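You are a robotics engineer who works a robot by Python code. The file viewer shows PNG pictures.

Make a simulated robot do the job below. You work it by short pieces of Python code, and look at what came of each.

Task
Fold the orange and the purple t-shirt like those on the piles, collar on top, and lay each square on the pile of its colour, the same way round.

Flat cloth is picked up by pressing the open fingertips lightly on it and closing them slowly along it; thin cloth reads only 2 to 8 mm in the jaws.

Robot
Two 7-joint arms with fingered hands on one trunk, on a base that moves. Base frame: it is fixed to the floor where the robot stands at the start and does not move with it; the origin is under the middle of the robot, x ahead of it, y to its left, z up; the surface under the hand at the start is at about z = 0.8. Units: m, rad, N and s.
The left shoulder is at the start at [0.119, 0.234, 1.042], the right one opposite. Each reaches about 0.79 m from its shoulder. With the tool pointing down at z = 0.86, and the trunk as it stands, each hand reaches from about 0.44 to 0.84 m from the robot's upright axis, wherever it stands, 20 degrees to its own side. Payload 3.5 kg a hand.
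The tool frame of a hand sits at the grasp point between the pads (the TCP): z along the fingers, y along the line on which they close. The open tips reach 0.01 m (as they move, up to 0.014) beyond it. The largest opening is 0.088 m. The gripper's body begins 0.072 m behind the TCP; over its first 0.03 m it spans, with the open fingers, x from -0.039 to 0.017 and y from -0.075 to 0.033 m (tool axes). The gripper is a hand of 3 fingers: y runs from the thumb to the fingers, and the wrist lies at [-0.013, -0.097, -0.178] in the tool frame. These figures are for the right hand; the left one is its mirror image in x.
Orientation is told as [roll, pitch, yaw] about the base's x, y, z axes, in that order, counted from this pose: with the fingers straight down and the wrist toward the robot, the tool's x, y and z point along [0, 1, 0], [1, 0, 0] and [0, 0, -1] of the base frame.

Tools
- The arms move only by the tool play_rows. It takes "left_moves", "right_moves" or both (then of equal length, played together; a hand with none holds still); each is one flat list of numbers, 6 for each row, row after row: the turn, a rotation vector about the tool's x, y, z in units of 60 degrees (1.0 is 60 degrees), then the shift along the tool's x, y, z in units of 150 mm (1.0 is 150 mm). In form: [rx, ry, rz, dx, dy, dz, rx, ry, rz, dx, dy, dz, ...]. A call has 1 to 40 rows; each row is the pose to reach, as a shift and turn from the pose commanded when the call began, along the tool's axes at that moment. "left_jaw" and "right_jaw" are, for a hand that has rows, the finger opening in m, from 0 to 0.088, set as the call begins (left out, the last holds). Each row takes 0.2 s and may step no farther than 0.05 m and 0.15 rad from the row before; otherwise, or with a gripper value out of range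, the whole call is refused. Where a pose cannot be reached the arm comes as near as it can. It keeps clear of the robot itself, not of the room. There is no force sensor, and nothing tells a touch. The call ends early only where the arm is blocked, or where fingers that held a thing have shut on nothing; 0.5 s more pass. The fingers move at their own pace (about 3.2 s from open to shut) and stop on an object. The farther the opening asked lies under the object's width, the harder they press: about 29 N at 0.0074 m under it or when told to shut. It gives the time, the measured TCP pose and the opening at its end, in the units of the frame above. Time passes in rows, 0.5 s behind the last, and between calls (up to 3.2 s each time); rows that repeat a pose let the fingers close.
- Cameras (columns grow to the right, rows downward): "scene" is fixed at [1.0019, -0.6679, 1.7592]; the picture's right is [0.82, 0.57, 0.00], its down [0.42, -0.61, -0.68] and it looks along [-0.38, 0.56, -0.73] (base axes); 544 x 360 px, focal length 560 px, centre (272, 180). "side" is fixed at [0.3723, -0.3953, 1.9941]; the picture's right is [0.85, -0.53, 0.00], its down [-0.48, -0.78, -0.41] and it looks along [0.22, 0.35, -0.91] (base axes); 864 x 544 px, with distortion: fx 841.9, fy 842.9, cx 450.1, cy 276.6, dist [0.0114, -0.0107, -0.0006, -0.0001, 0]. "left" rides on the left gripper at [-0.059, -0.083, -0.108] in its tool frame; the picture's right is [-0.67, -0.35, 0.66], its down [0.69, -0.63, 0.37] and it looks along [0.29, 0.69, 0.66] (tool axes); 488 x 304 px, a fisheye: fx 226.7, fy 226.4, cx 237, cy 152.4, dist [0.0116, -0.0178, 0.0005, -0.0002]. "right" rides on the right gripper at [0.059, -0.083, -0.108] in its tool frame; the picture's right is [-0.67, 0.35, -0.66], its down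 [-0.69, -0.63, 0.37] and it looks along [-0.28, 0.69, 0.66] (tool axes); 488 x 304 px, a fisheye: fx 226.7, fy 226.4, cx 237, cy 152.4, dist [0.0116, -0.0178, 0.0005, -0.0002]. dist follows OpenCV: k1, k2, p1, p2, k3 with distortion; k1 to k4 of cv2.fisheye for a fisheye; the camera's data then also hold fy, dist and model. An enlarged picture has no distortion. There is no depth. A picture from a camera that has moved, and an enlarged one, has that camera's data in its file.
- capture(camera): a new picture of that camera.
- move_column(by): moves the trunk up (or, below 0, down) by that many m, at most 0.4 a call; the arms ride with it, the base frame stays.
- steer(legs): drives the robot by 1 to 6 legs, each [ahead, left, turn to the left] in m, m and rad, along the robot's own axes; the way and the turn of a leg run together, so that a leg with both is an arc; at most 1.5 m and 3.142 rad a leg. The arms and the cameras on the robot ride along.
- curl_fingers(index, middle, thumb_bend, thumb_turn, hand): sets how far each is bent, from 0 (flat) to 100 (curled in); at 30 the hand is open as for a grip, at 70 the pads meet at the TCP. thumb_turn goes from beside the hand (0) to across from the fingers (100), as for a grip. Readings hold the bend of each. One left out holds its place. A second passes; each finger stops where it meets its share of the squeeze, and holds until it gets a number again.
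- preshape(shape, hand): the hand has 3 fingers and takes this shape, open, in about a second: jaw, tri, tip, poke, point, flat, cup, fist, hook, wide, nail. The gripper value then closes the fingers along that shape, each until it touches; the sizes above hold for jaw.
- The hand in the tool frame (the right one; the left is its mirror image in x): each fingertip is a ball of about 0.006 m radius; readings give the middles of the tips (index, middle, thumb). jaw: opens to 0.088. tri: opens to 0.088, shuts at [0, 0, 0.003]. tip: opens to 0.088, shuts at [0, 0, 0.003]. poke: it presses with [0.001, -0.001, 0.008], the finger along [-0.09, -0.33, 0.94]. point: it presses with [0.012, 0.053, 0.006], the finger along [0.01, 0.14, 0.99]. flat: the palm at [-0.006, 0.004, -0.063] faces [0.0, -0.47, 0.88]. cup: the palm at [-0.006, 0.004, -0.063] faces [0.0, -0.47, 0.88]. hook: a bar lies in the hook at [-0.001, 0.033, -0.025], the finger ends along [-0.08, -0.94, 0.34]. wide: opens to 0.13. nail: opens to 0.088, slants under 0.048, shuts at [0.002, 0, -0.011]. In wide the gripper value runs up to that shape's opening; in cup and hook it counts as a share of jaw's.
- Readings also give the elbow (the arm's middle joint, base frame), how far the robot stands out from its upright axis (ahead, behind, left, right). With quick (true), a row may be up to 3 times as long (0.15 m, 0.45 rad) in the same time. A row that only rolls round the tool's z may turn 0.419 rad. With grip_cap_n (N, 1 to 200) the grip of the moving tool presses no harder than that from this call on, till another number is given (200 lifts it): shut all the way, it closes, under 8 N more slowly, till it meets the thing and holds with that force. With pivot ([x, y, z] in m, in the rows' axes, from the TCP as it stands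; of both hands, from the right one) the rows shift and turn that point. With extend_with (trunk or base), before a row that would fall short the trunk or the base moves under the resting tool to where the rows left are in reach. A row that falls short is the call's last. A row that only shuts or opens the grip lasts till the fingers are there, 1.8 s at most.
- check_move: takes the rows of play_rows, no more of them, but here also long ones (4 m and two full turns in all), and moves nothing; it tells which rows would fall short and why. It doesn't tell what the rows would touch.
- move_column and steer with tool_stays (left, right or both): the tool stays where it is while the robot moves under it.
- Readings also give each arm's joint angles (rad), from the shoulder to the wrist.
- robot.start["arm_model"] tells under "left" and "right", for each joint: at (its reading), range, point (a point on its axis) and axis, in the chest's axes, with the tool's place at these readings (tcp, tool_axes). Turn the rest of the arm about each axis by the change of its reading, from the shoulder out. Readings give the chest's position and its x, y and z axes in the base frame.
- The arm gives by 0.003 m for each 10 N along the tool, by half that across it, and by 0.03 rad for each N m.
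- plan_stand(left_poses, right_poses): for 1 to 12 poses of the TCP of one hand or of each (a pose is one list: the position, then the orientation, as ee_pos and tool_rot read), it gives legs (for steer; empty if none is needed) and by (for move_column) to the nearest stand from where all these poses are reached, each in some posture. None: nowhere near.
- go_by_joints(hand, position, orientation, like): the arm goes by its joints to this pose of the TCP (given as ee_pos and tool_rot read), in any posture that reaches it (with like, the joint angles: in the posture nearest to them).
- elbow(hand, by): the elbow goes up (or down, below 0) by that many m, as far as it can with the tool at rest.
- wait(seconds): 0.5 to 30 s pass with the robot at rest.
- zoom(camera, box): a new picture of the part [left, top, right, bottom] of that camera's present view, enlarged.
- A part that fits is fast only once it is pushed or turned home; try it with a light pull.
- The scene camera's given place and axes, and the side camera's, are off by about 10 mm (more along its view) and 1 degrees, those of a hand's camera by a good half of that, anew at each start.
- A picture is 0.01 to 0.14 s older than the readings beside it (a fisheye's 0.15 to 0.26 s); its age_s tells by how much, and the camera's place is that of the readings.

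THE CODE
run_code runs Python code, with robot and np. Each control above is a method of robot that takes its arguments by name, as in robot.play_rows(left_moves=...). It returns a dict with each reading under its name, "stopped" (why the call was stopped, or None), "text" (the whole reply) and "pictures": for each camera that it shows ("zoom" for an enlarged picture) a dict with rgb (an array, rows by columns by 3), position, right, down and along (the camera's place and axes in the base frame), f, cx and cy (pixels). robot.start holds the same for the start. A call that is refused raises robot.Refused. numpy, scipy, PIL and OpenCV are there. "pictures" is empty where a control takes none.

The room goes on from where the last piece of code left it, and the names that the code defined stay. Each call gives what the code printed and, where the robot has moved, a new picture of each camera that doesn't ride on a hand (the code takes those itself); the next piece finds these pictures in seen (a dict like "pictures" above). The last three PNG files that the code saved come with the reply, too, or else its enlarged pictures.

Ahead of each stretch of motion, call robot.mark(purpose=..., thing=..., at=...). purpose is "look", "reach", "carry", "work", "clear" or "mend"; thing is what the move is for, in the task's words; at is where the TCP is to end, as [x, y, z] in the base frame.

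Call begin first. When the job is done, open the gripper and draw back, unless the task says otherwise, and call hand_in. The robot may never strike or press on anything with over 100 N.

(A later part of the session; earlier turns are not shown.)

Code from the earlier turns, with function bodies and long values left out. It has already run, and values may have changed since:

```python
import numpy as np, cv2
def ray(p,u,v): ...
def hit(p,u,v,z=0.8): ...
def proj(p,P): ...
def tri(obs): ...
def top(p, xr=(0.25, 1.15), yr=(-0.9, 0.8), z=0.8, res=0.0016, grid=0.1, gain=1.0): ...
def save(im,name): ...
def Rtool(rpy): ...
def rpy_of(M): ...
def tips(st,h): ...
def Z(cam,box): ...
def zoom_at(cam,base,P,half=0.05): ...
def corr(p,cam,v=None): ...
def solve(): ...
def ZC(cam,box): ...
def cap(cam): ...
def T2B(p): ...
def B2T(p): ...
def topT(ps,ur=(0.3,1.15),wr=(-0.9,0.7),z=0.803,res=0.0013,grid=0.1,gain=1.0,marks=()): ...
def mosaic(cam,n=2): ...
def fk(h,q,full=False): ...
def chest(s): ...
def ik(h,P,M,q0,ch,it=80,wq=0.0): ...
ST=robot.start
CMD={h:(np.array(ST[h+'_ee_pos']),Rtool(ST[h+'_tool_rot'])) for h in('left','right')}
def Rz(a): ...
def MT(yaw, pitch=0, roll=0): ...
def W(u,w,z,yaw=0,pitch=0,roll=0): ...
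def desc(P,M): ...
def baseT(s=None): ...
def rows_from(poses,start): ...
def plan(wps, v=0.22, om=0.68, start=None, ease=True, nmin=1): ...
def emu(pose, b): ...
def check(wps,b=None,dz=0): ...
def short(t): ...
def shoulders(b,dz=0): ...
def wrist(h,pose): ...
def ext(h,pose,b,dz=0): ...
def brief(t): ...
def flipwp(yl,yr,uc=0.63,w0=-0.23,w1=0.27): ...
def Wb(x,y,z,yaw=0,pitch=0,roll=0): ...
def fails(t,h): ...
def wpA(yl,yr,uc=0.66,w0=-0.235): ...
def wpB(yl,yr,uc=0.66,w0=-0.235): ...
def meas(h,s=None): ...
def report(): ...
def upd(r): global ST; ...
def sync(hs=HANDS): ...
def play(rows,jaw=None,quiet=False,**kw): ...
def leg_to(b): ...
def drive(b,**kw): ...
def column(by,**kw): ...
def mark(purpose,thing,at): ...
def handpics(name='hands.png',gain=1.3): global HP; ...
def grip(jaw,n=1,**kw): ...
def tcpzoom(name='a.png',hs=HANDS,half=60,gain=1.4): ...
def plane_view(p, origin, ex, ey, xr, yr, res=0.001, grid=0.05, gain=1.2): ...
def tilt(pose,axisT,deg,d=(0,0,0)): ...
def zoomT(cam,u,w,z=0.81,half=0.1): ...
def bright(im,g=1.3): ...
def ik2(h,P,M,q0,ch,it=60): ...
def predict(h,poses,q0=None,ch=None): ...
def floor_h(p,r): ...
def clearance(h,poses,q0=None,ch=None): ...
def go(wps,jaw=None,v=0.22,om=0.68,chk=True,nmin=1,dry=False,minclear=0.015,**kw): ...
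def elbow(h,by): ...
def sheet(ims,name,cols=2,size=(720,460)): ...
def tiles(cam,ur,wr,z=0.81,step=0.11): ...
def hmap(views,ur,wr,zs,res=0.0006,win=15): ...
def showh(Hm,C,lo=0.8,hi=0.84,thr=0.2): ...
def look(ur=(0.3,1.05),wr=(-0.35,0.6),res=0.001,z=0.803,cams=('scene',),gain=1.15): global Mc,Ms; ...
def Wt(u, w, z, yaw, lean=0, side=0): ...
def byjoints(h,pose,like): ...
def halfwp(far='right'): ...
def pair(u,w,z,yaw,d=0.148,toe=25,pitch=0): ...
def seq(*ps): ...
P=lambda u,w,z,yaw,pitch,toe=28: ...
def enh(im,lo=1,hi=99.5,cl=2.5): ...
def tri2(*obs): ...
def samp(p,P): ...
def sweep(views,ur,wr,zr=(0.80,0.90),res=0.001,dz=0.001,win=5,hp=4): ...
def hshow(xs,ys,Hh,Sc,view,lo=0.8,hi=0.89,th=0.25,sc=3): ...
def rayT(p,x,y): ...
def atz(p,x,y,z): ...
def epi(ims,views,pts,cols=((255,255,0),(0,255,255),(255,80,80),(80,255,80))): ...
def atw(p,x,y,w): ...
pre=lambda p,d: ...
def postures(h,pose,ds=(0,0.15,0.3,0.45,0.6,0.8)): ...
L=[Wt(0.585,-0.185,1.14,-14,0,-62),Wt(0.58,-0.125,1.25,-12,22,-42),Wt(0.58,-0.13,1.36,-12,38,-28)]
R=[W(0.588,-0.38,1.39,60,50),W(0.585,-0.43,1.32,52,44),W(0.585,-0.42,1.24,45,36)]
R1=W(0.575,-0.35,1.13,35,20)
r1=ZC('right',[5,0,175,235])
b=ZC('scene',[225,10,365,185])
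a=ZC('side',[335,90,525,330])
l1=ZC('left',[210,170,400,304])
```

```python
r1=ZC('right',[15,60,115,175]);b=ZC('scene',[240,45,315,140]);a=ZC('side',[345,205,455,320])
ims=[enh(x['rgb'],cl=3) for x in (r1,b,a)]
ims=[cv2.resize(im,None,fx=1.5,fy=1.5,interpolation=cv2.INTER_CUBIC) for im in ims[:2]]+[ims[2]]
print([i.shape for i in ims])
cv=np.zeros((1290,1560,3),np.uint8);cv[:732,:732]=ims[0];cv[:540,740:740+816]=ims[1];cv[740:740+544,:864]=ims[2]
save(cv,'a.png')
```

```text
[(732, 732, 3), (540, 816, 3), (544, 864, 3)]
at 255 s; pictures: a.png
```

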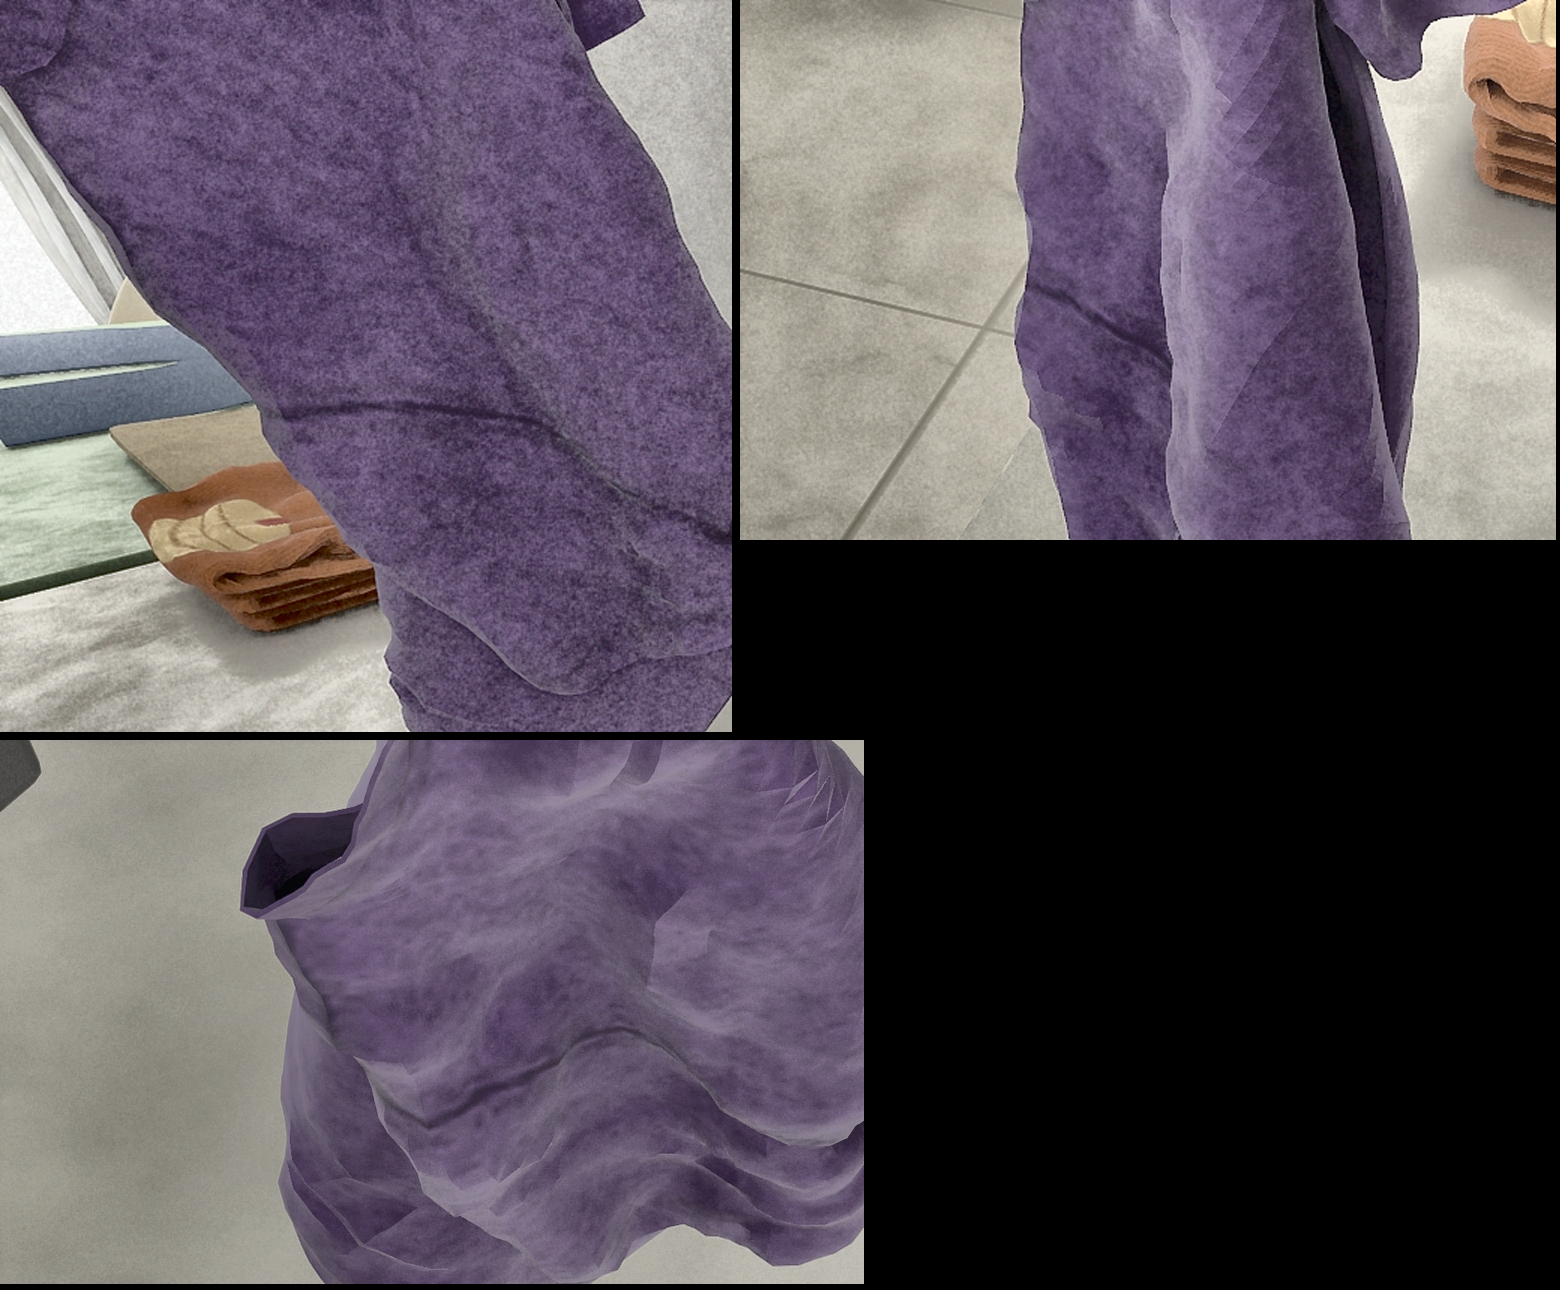

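```python
def curve3(v0,p0,v1,poly,wr=(-0.3,0.0)):
    # point p0 of view v0, matched to the polyline poly of view v1
    poly=np.array(poly,float);dense=np.vstack([np.linspace(poly[i],poly[i+1],40) for i in range(len(poly)-1)])
    r=[tri2((v0,p0),(v1,tuple(q))) for q in dense];return min(r,key=lambda x:x[1])
rp=np.array([(283,414),(340,408),(400,406),(470,414),(540,422),(590,468),(650,505),(725,535)])/1.5
sp_=np.array([(1027-740,282),(1062-740,297),(1100-740,325),(1140-740,345),(1168-740,362)])/1.5
ap=[(385,358),(428,386),(490,350),(545,328),(580,300),(620,290),(650,300)]
for q in sp_: print('scene',curve3(b,tuple(q),r1,rp))
for q in ap: print('side',curve3(a,q,r1,rp))
print('neck',tri2((a,(242,170)),(ZC('scene',[225,10,365,185]),((1068-800)*544/800,87*544/800))))
```

```text
scene (array([ 0.5006, -0.153 ,  1.1379]), np.float64(0.001))
scene (array([ 0.5116, -0.153 ,  1.1363]), np.float64(0.0))
scene (array([ 0.5268, -0.1599,  1.1349]), np.float64(0.0))
scene (array([ 0.5391, -0.1582,  1.1293]), np.float64(0.0001))
scene (array([ 0.5484, -0.1586,  1.1255]), np.float64(0.0))
side (array([ 0.5011, -0.1391,  1.1328]), np.float64(0.0021))
side (array([ 0.5007, -0.153 ,  1.1371]), np.float64(0.0006))
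side (array([ 0.5168, -0.1563,  1.1363]), np.float64(0.0))
side (array([ 0.5307, -0.1603,  1.1334]), np.float64(0.0001))
side (array([ 0.5433, -0.1589,  1.1278]), np.float64(0.0))
side (array([ 0.5529, -0.1627,  1.1245]), np.float64(0.0))
side (array([ 0.5563, -0.1694,  1.124 ]), np.float64(0.0))
neck (array([ 0.4825, -0.1219,  1.2288]), np.float64(0.0006))
at 255 s; pictures: 1083_zoom.png
```

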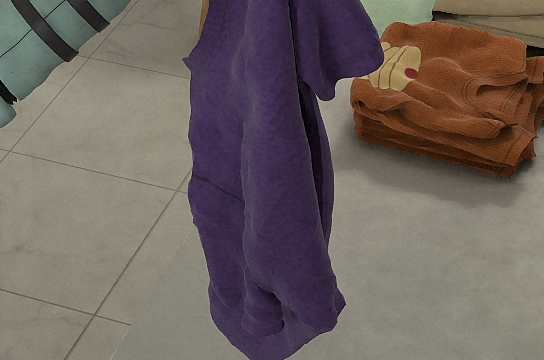

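```python
def edgepose(p,yaw,t):
    a=np.radians(yaw);return tilt(W(*p,yaw),[np.cos(a),np.sin(a),0],t)
Lp=tilt(CMD['left'],[0,0,1],55,d=(0.02,-0.03,0.01))
GB=edgepose((0.568+0.012,-0.235+0.016,1.145),-35,65)
print(ext('left',Lp,baseT()),ext('right',GB,baseT()))
go({'left':[Lp,Lp],'right':[pre(GB,0.11),GB]},dry=True)
```

```text
0.519 0.376
left rows 11 clear (0.357, 'arm', 0) end q [ 2.73  0.77 -1.45  1.24  1.95 -2.64  2.66] elbow [ 0.34 -0.04  1.3 ] ikerr 0.0
right rows 11 clear (0.112, 'arm', 9) end q [ 1.61  0.13 -0.38  1.95  1.1  -2.52  2.94] elbow [ 0.44 -0.46  0.97] ikerr 0.075
11 right hand would fall short: row 7, 8, 9, 10, 11 (row 7: joint 7 at its end (1 is at the shoulder); short by 0.008 m and 0.035 rad; another posture of the arm reaches the last pose; with extend_with the robot looks for a place fro
NOT MOVED
at 255 s; pictures: scene, side
```

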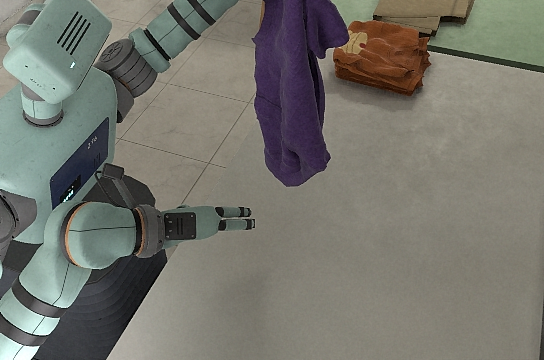

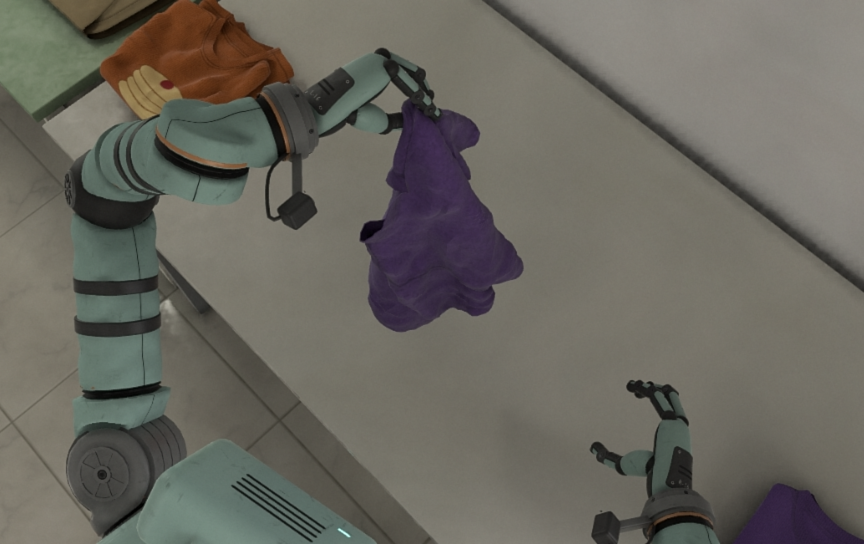

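```python
def tryp(h,wps,q0=None):
    rows=plan({h:wps})[h];w_,o=clearance(h,rows,q0=q0)
    return w_[0],o[-1][0].round(2),o[-1][1][3].round(2),round(max(x[2] for x in o),4)
for rot,d in [(50,(0.03,-0.06,0.0)),(60,(0.03,-0.06,0.0)),(55,(0.04,-0.02,0.0))]:
    Lp=tilt(CMD['left'],[0,0,1],rot,d=d);print('L',rot,d,ext('left',Lp,baseT()),tryp('left',[Lp]))
for yaw,t in [(-10,60),(-20,60),(-20,75),(-10,75),(-25,85)]:
    GB=edgepose((0.59,-0.26,1.135),yaw,t);print('R',yaw,t,tryp('right',[pre(GB,0.1),GB]))
```

```text
L 50 (0.03, -0.06, 0.0) 0.519 (0.356, array([ 2.68,  0.73, -1.38,  1.24,  1.86, -2.55,  2.59]), array([ 0.35, -0.05,  1.29]), np.float64(0.0))
L 60 (0.03, -0.06, 0.0) 0.542 (0.357, array([ 2.74,  0.61, -1.53,  1.07,  2.  , -2.68,  2.73]), array([ 0.34, -0.08,  1.29]), np.float64(0.0001))
L 55 (0.04, -0.02, 0.0) 0.519 (0.355, array([ 2.66,  0.78, -1.39,  1.23,  1.84, -2.59,  2.6 ]), array([ 0.35, -0.03,  1.28]), np.float64(0.0))
R -10 60 (0.211, array([ 1.8 ,  0.92, -0.79,  1.96,  1.44, -1.37,  2.46]), array([ 0.43, -0.66,  1.09]), np.float64(0.0002))
R -20 60 (0.212, array([ 1.89,  0.91, -0.88,  2.01,  1.39, -1.56,  2.76]), array([ 0.43, -0.65,  1.11]), np.float64(0.0))
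R -20 75 (0.198, array([ 1.68,  0.87, -0.76,  2.12,  1.07, -1.45,  2.89]), array([ 0.43, -0.65,  1.05]), np.float64(0.0001))
R -10 75 (0.178, array([ 1.59,  0.89, -0.67,  2.06,  1.14, -1.21,  2.58]), array([ 0.43, -0.67,  1.03]), np.float64(0.0002))
R -25 85 (0.126, array([ 1.49,  0.68, -0.62,  2.17,  0.82, -1.61,  2.96]), array([ 0.44, -0.62,  0.98]), np.float64(0.0002))
at 255 s; pictures: none, as the robot has not moved
```

```python
Lp=tilt(CMD['left'],[0,0,1],57,d=(0.03,-0.06,0.0));GB=edgepose((0.59,-0.26,1.135),-17,64)
mark('reach','purple t-shirt',[0.59,-0.26,1.135])
if go({'left':[Lp],'right':[pre(GB,0.125)]},om=0.5):
    handpics()
```

```text
t 258.5 stopped None base [ 0.041 -0.295 -0.539] trunk [-0.122, 0.333]
left [0.611, -0.1887, 1.3597, 63.9, 39.0, -26.3] err [ 1.   1.3 -0.3] grip 0.0 bend [71.0, 73.0, 70.0, 100.0] q [2.745, 0.665, -1.499, 1.14, 1.976, -2.639, 2.695]
right [0.5567, -0.3683, 1.1897, -16.8, -0.1, 64.0] err [-0.4 -0.9 -0.1] grip 0.0582 bend [43.0, 42.0, 44.0, 99.0] q [1.765, 1.276, -0.595, 2.129, 1.674, -1.412, 2.517]
at 259 s; pictures: scene, side, hands.png
```

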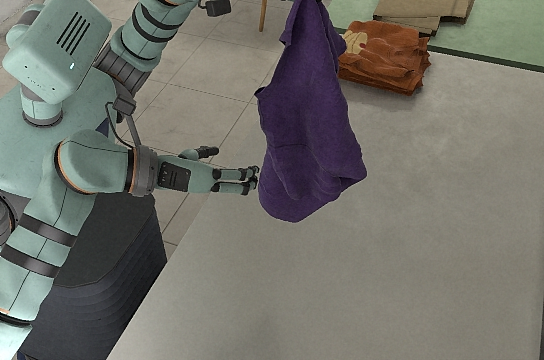

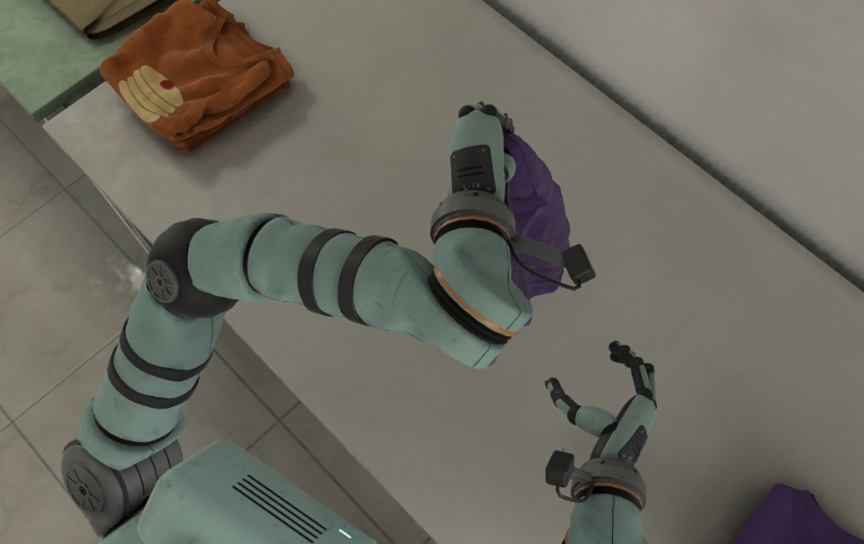

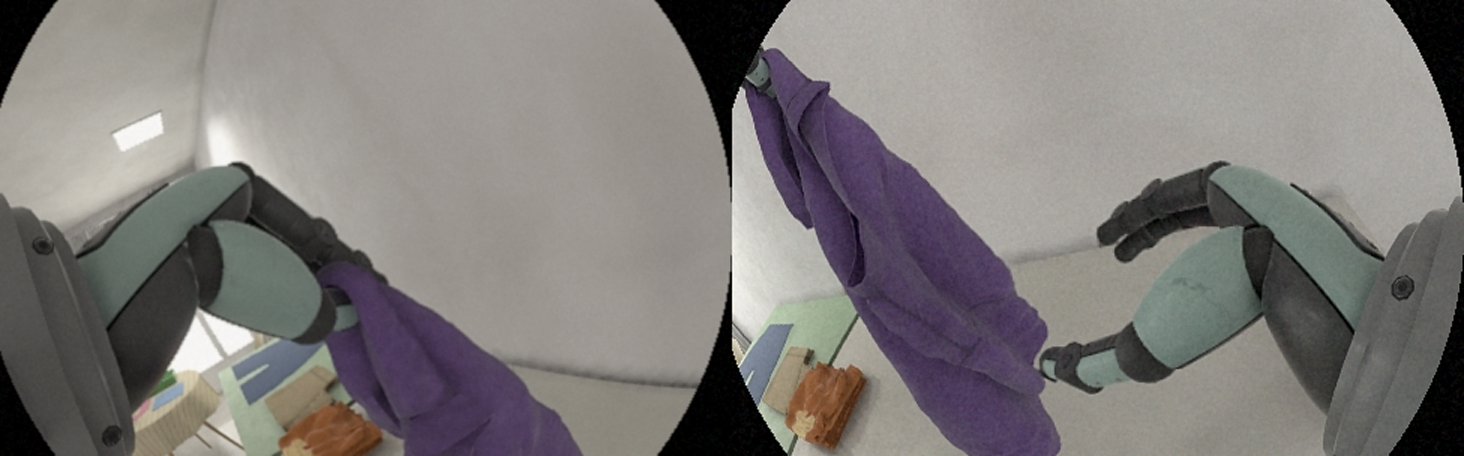

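```python
def three(r1,b,a,name='a.png'):
    ims=[enh(x['rgb'],cl=3) for x in (r1,b,a)]
    ims=[cv2.resize(im,None,fx=1.5,fy=1.5,interpolation=cv2.INTER_CUBIC) for im in ims[:2]]+[ims[2]]
    cv=np.zeros((1290,1560,3),np.uint8);cv[:732,:732]=ims[0];cv[:540,740:740+816]=ims[1];cv[740:740+544,:864]=ims[2]
    save(cv,name)
r1=zoomT('right',0.58,-0.265,1.135,0.09);b=zoomT('scene',0.58,-0.265,1.135,0.09);a=zoomT('side',0.58,-0.265,1.135,0.09)
three(r1,b,a)
```

```text
at 260 s; pictures: a.png
```

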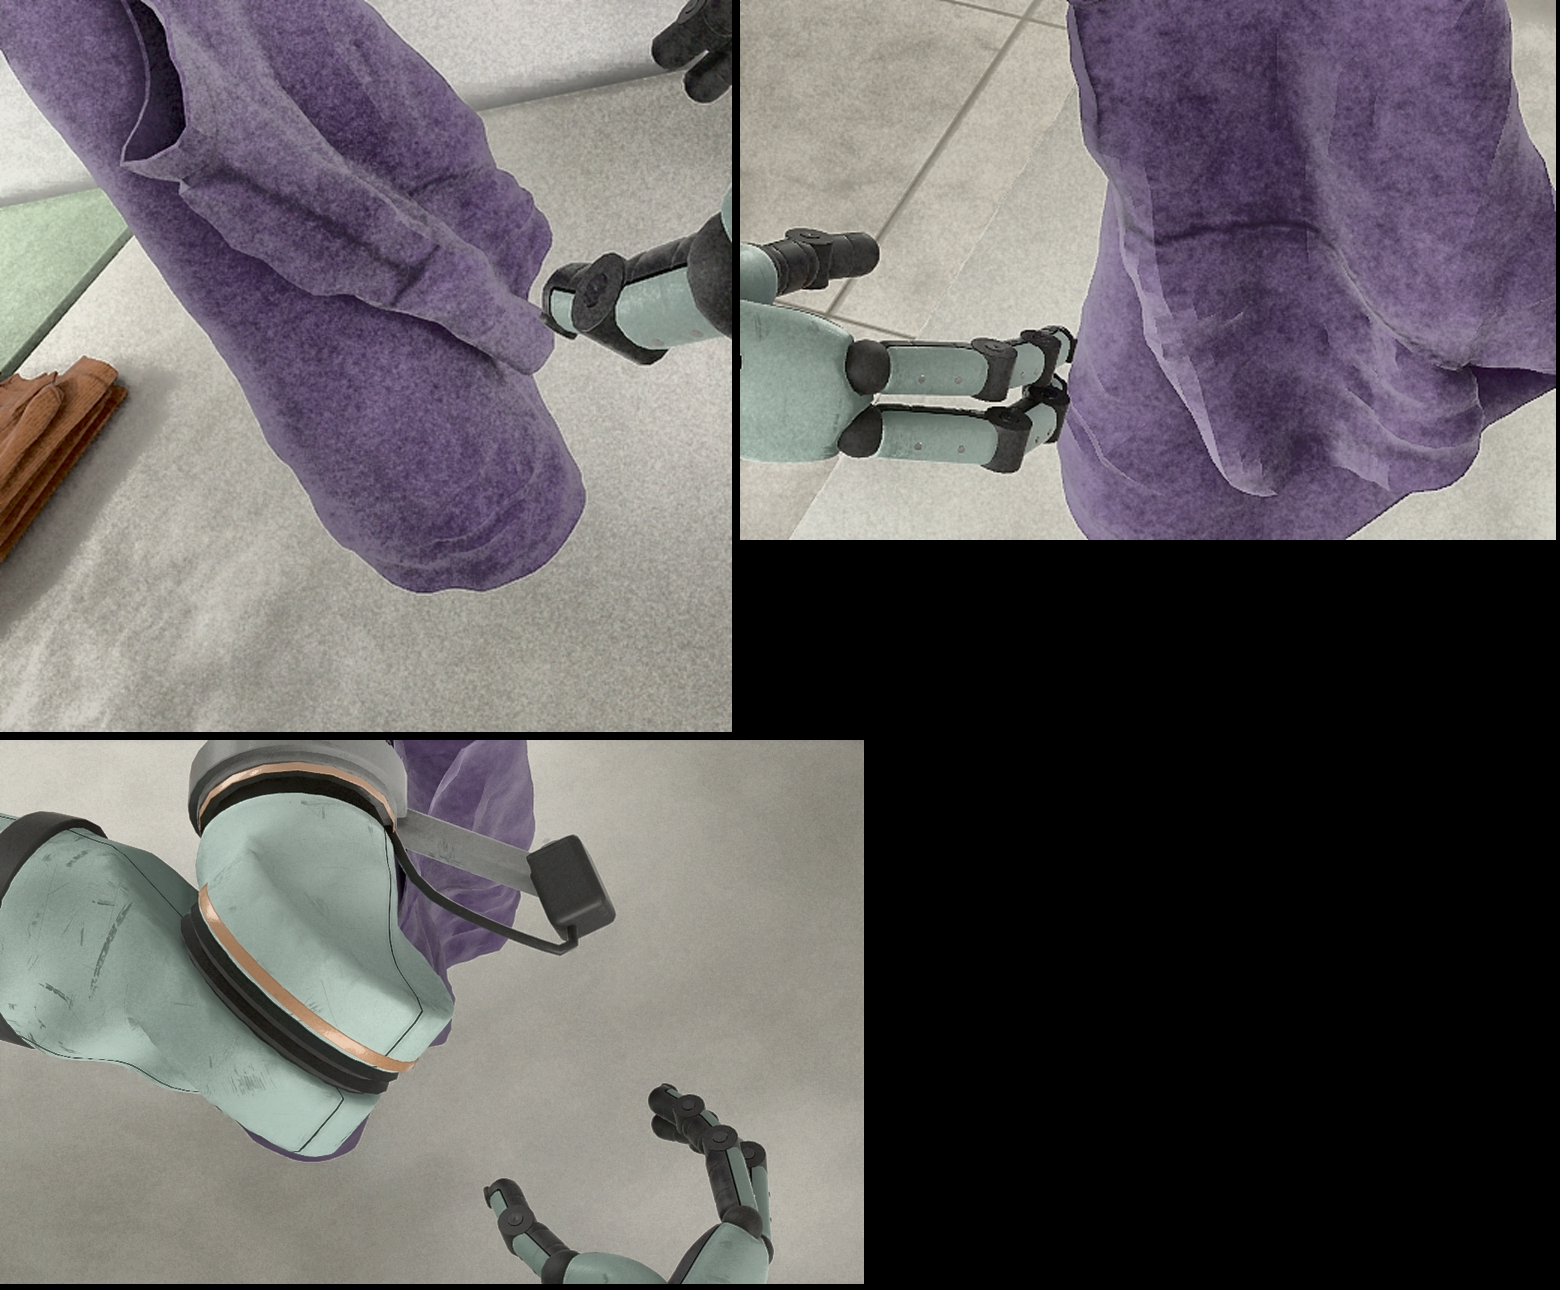

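```python
rp=np.array([(395,307),(410,272),(435,245),(425,215),(400,195),(440,180),(480,168)])/1.5
for q in [(1128-740,222),(1150-740,243),(1200-740,232),(1260-740,226),(1310-740,228)]:
    print(q,curve3(b,tuple(np.array(q)/1.5),r1,rp[:4]),curve3(b,tuple(np.array(q)/1.5),r1,rp[3:]))
for q in [(410,272),(395,307),(435,245),(122,160),(250,330),(200,290)]:
    print(q,[atw(r1,q[0]/1.5,q[1]/1.5,w).round(3).tolist() for w in (-0.28,-0.26,-0.24,-0.20,-0.16)])
```

```text
(388, 222) (array([ 0.5765, -0.2789,  1.1562]), np.float64(0.0)) (array([ 0.5816, -0.2911,  1.1687]), np.float64(0.0001))
(410, 243) (array([ 0.5788, -0.2667,  1.1369]), np.float64(0.0)) (array([ 0.589 , -0.2915,  1.1626]), np.float64(0.0001))
(460, 232) (array([ 0.5936, -0.2609,  1.1407]), np.float64(0.0007)) (array([ 0.5978, -0.2714,  1.1522]), np.float64(0.0))
(520, 226) (array([ 0.6071, -0.2438,  1.1282]), np.float64(0.0041)) (array([ 0.608 , -0.2433,  1.1335]), np.float64(0.0))
(570, 228) (array([ 0.6192, -0.2294,  1.1162]), np.float64(0.0059)) (array([ 0.6204, -0.2287,  1.1239]), np.float64(0.0))
(410, 272) [[0.558, -0.28, 1.155], [0.574, -0.26, 1.134], [0.589, -0.24, 1.113], [0.62, -0.2, 1.071], [0.652, -0.16, 1.03]]
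(395, 307) [[0.547, -0.28, 1.155], [0.561, -0.26, 1.134], [0.575, -0.24, 1.113], [0.602, -0.2, 1.072], [0.63, -0.16, 1.03]]
(435, 245) [[0.572, -0.28, 1.149], [0.589, -0.26, 1.128], [0.607, -0.24, 1.106], [0.642, -0.2, 1.062], [0.678, -0.16, 1.018]]
(122, 160) [[0.529, -0.28, 1.24], [0.54, -0.26, 1.232], [0.551, -0.24, 1.224], [0.573, -0.2, 1.209], [0.595, -0.16, 1.193]]
(250, 330) [[0.519, -0.28, 1.194], [0.529, -0.26, 1.18], [0.539, -0.24, 1.165], [0.558, -0.2, 1.135], [0.577, -0.16, 1.105]]
(200, 290) [[0.52, -0.28, 1.21], [0.529, -0.26, 1.198], [0.539, -0.24, 1.185], [0.558, -0.2, 1.16], [0.577, -0.16, 1.135]]
at 260 s; pictures: none, as the robot has not moved
```

```python
GB=edgepose((0.587,-0.245,1.133),-20,66)
if go({'right':[pre(GB,0.05),GB]},jaw={'right':0.05},v=[0.12,0.06]):
    y1=ZC('right',[140,110,320,290]);b=zoomT('scene',0.58,-0.255,1.135,0.09)
    sheet([enh(y1['rgb']),enh(b['rgb'])],'a.png',2,(800,720))
```

```text
t 261.8 stopped None base [ 0.041 -0.295 -0.539] trunk [-0.122, 0.333]
left [0.6108, -0.1884, 1.3598, 63.9, 39.0, -26.3] err [ 0.8  1.6 -0.2] grip 0.0 bend [71.0, 73.0, 70.0, 100.0] q [2.745, 0.665, -1.499, 1.14, 1.976, -2.641, 2.695]
right [0.5861, -0.2451, 1.1333, -20.0, 0.0, 65.9] err [-0.9 -0.1  0.3] grip 0.049 bend [48.0, 47.0, 48.0, 100.0] q [1.848, 0.866, -0.857, 2.059, 1.265, -1.557, 2.871]
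at 262 s; pictures: scene, side, a.png
```

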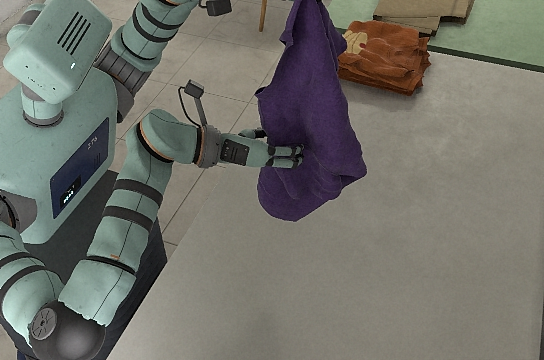

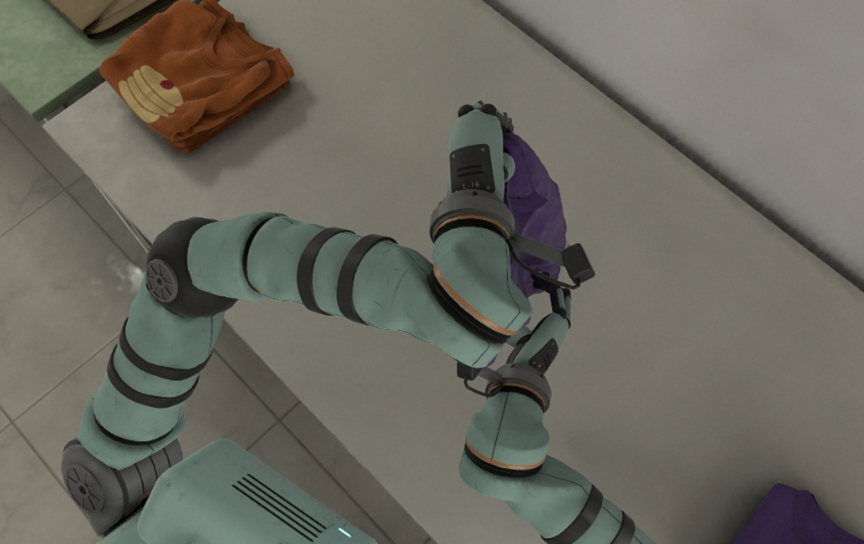

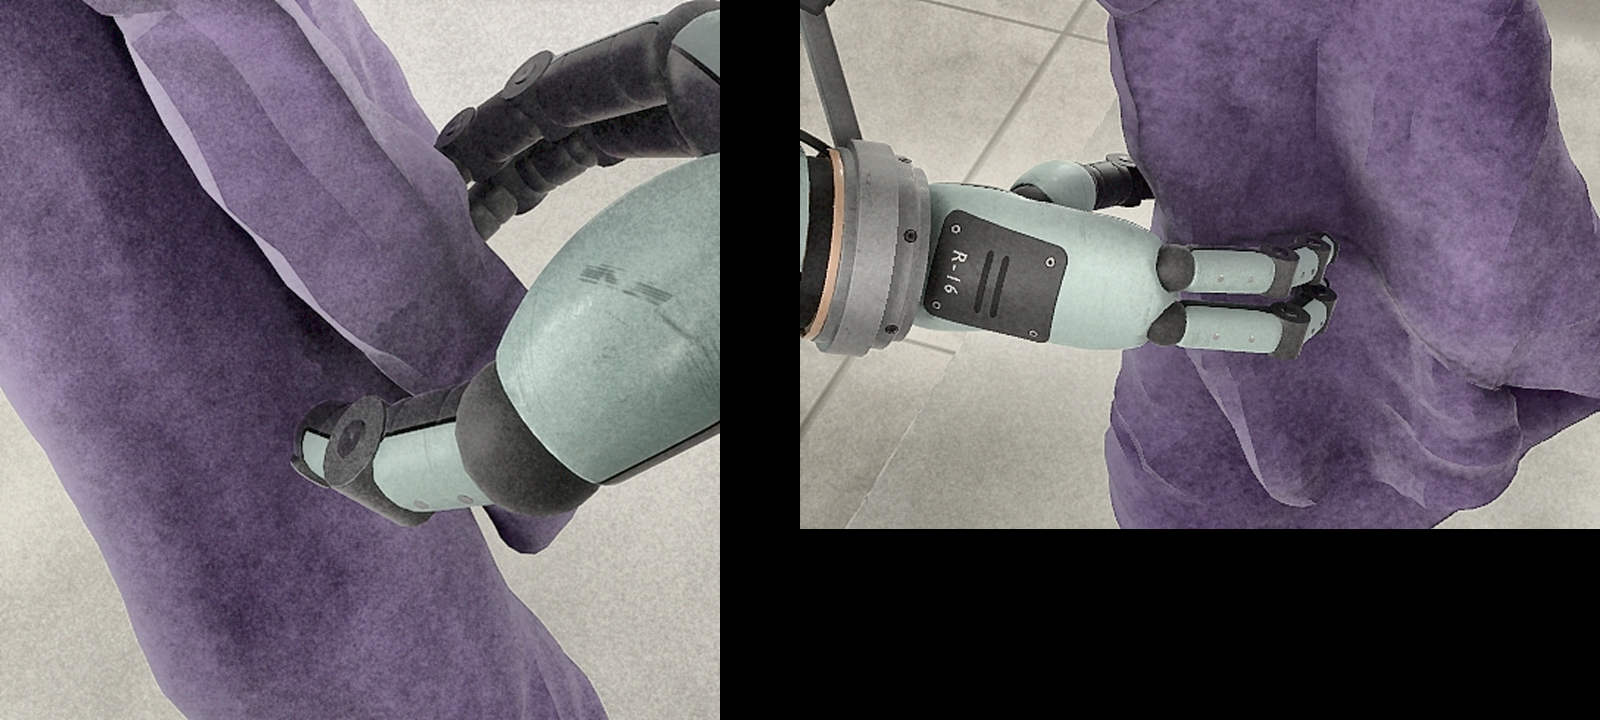

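```python
grip({'right':0.0})
print(ST['right_fingertips'])
y1=ZC('right',[140,110,320,290]);b=zoomT('scene',0.58,-0.255,1.135,0.09)
sheet([enh(y1['rgb']),enh(b['rgb'])],'a.png',2,(800,720))
```

```text
t 264.8 stopped None base [ 0.041 -0.295 -0.539] trunk [-0.122, 0.333]
left [0.6108, -0.1884, 1.3597, 63.9, 39.0, -26.3] err [ 0.8  1.6 -0.3] grip 0.0 bend [71.0, 73.0, 70.0, 100.0] q [2.745, 0.665, -1.499, 1.14, 1.976, -2.641, 2.695]
right [0.5862, -0.2448, 1.1336, -20.0, 0.0, 65.9] err [-0.8  0.2  0.6] grip 0.0 bend [71.0, 72.0, 71.0, 100.0] q [1.85, 0.866, -0.857, 2.058, 1.265, -1.557, 2.871]
[[0.0055, -0.0005, 0.0032], [-0.01, -0.0025, 0.0029], [-0.0006, -0.0057, 0.0029]]
at 265 s; pictures: scene, side, a.png
```

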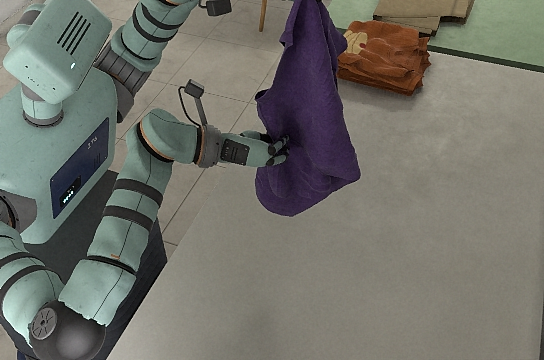

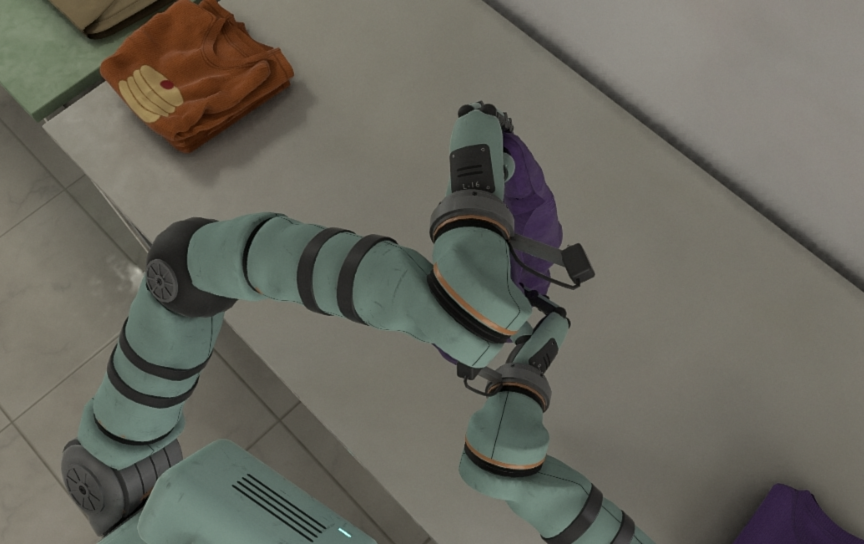

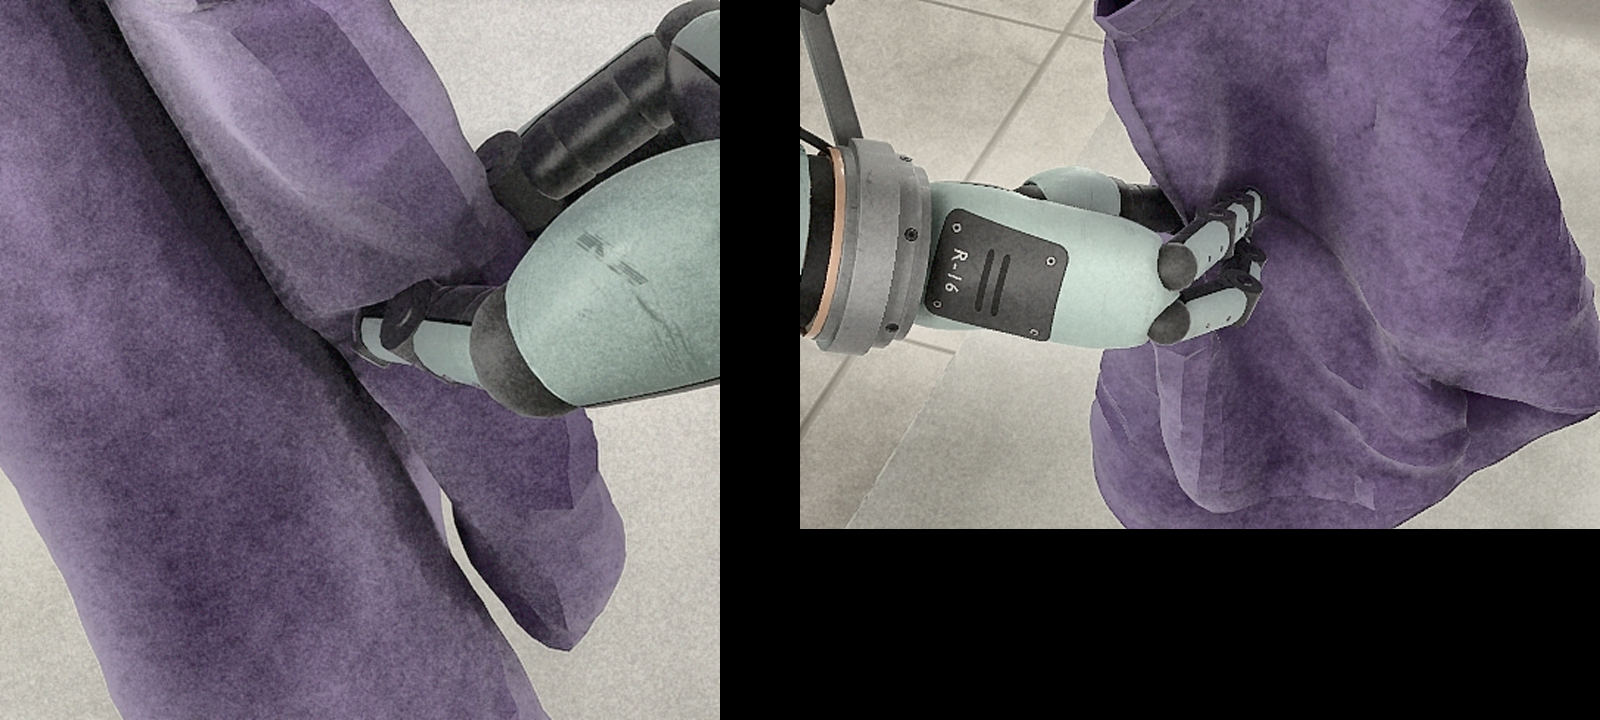

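```python
L=[W(0.625,-0.158,1.345,18,40,-16),W(0.643,-0.123,1.31,-32,42,-5)]
R=[W(0.572,-0.328,1.205,-14,20,35),W(0.557,-0.357,1.31,-8,42,5)]
if go({'left':L,'right':R},v=0.16,dry=True):
    mark('work','purple t-shirt',[0.643,-0.123,1.31])
    go({'left':L,'right':R},v=0.16)
    handpics()
    b=ZC('scene',[130,0,400,330]);a=ZC('side',[330,60,760,480])
    sheet([enh(b['rgb']),enh(a['rgb'])],'a.png',2,(800,600))
```

```text
left rows 12 clear (0.296, 'arm', 11) end q [ 1.97  1.22 -0.58  1.46  1.9  -1.29  0.65] elbow [0.37 0.13 1.15] ikerr 0.0001
right rows 12 clear (0.246, 'arm', 0) end q [ 2.48  0.94 -1.03  1.76  1.74 -2.22  2.07] elbow [ 0.37 -0.62  1.25] ikerr 0.0
dry ok
t 269.8 stopped None base [ 0.041 -0.295 -0.539] trunk [-0.122, 0.333]
left [0.6435, -0.1206, 1.3092, -31.8, 42.0, -5.3] err [ 0.5  2.4 -0.8] grip 0.0 bend [72.0, 71.0, 70.0, 100.0] q [1.998, 1.248, -0.628, 1.466, 1.92, -1.271, 0.649]
right [0.5561, -0.3578, 1.3098, -8.0, 41.9, 5.3] err [-0.9 -0.8 -0.2] grip 0.0 bend [71.0, 72.0, 73.0, 100.0] q [2.496, 0.958, -1.035, 1.768, 1.766, -2.222, 2.08]
at 271 s; pictures: scene, side, hands.png, a.png
```

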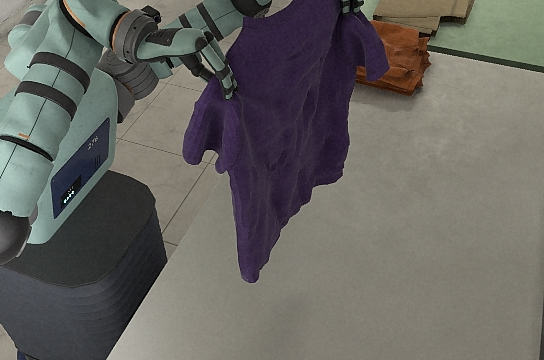

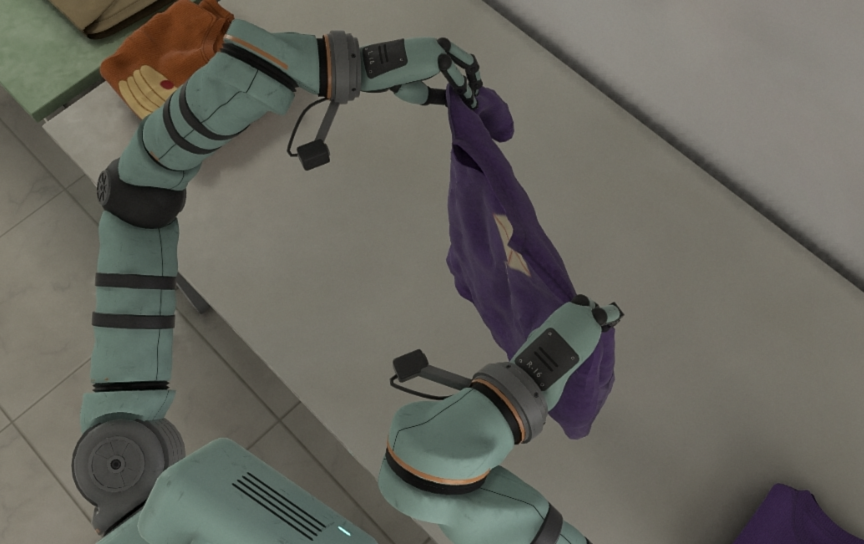

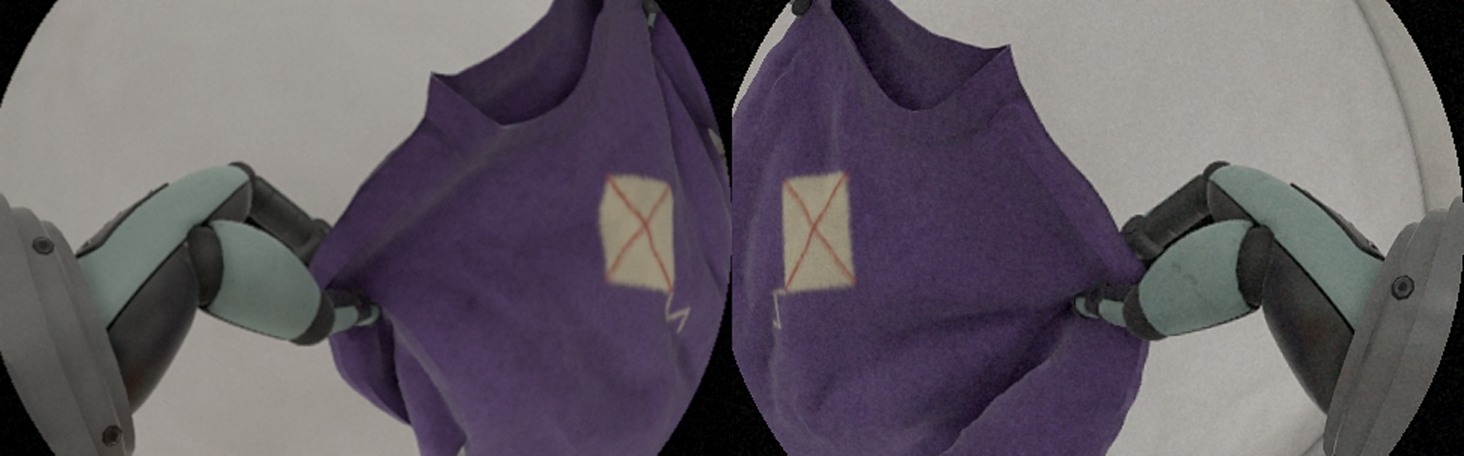

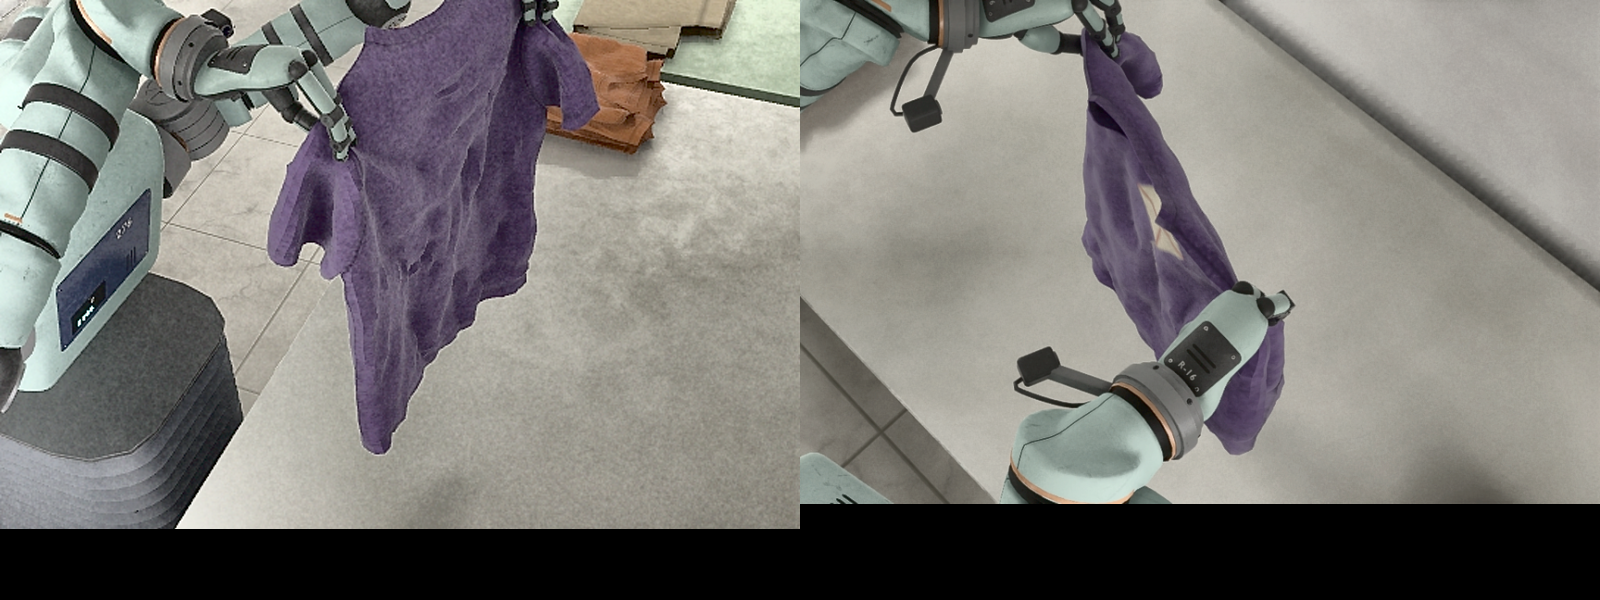

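```python
print(ST['left_fingertips'],ST['right_fingertips'])
b=ZC('scene',[205,130,365,295]);a=ZC('side',[430,180,640,450]);l1=ZC('left',[290,170,488,304]);r1=ZC('right',[0,170,200,304])
sheet([enh(x['rgb'],cl=2.5) for x in (b,a,l1,r1)],'a.png',2,(816,600))
```

```text
[[-0.0051, -0.002, 0.0018], [0.0105, 0.0004, 0.0046], [0.0033, -0.007, 0.0011]] [[0.0055, 0.0007, 0.0031], [-0.0085, -0.0016, 0.0047], [-0.001, -0.0056, 0.002]]
at 271 s; pictures: a.png
```

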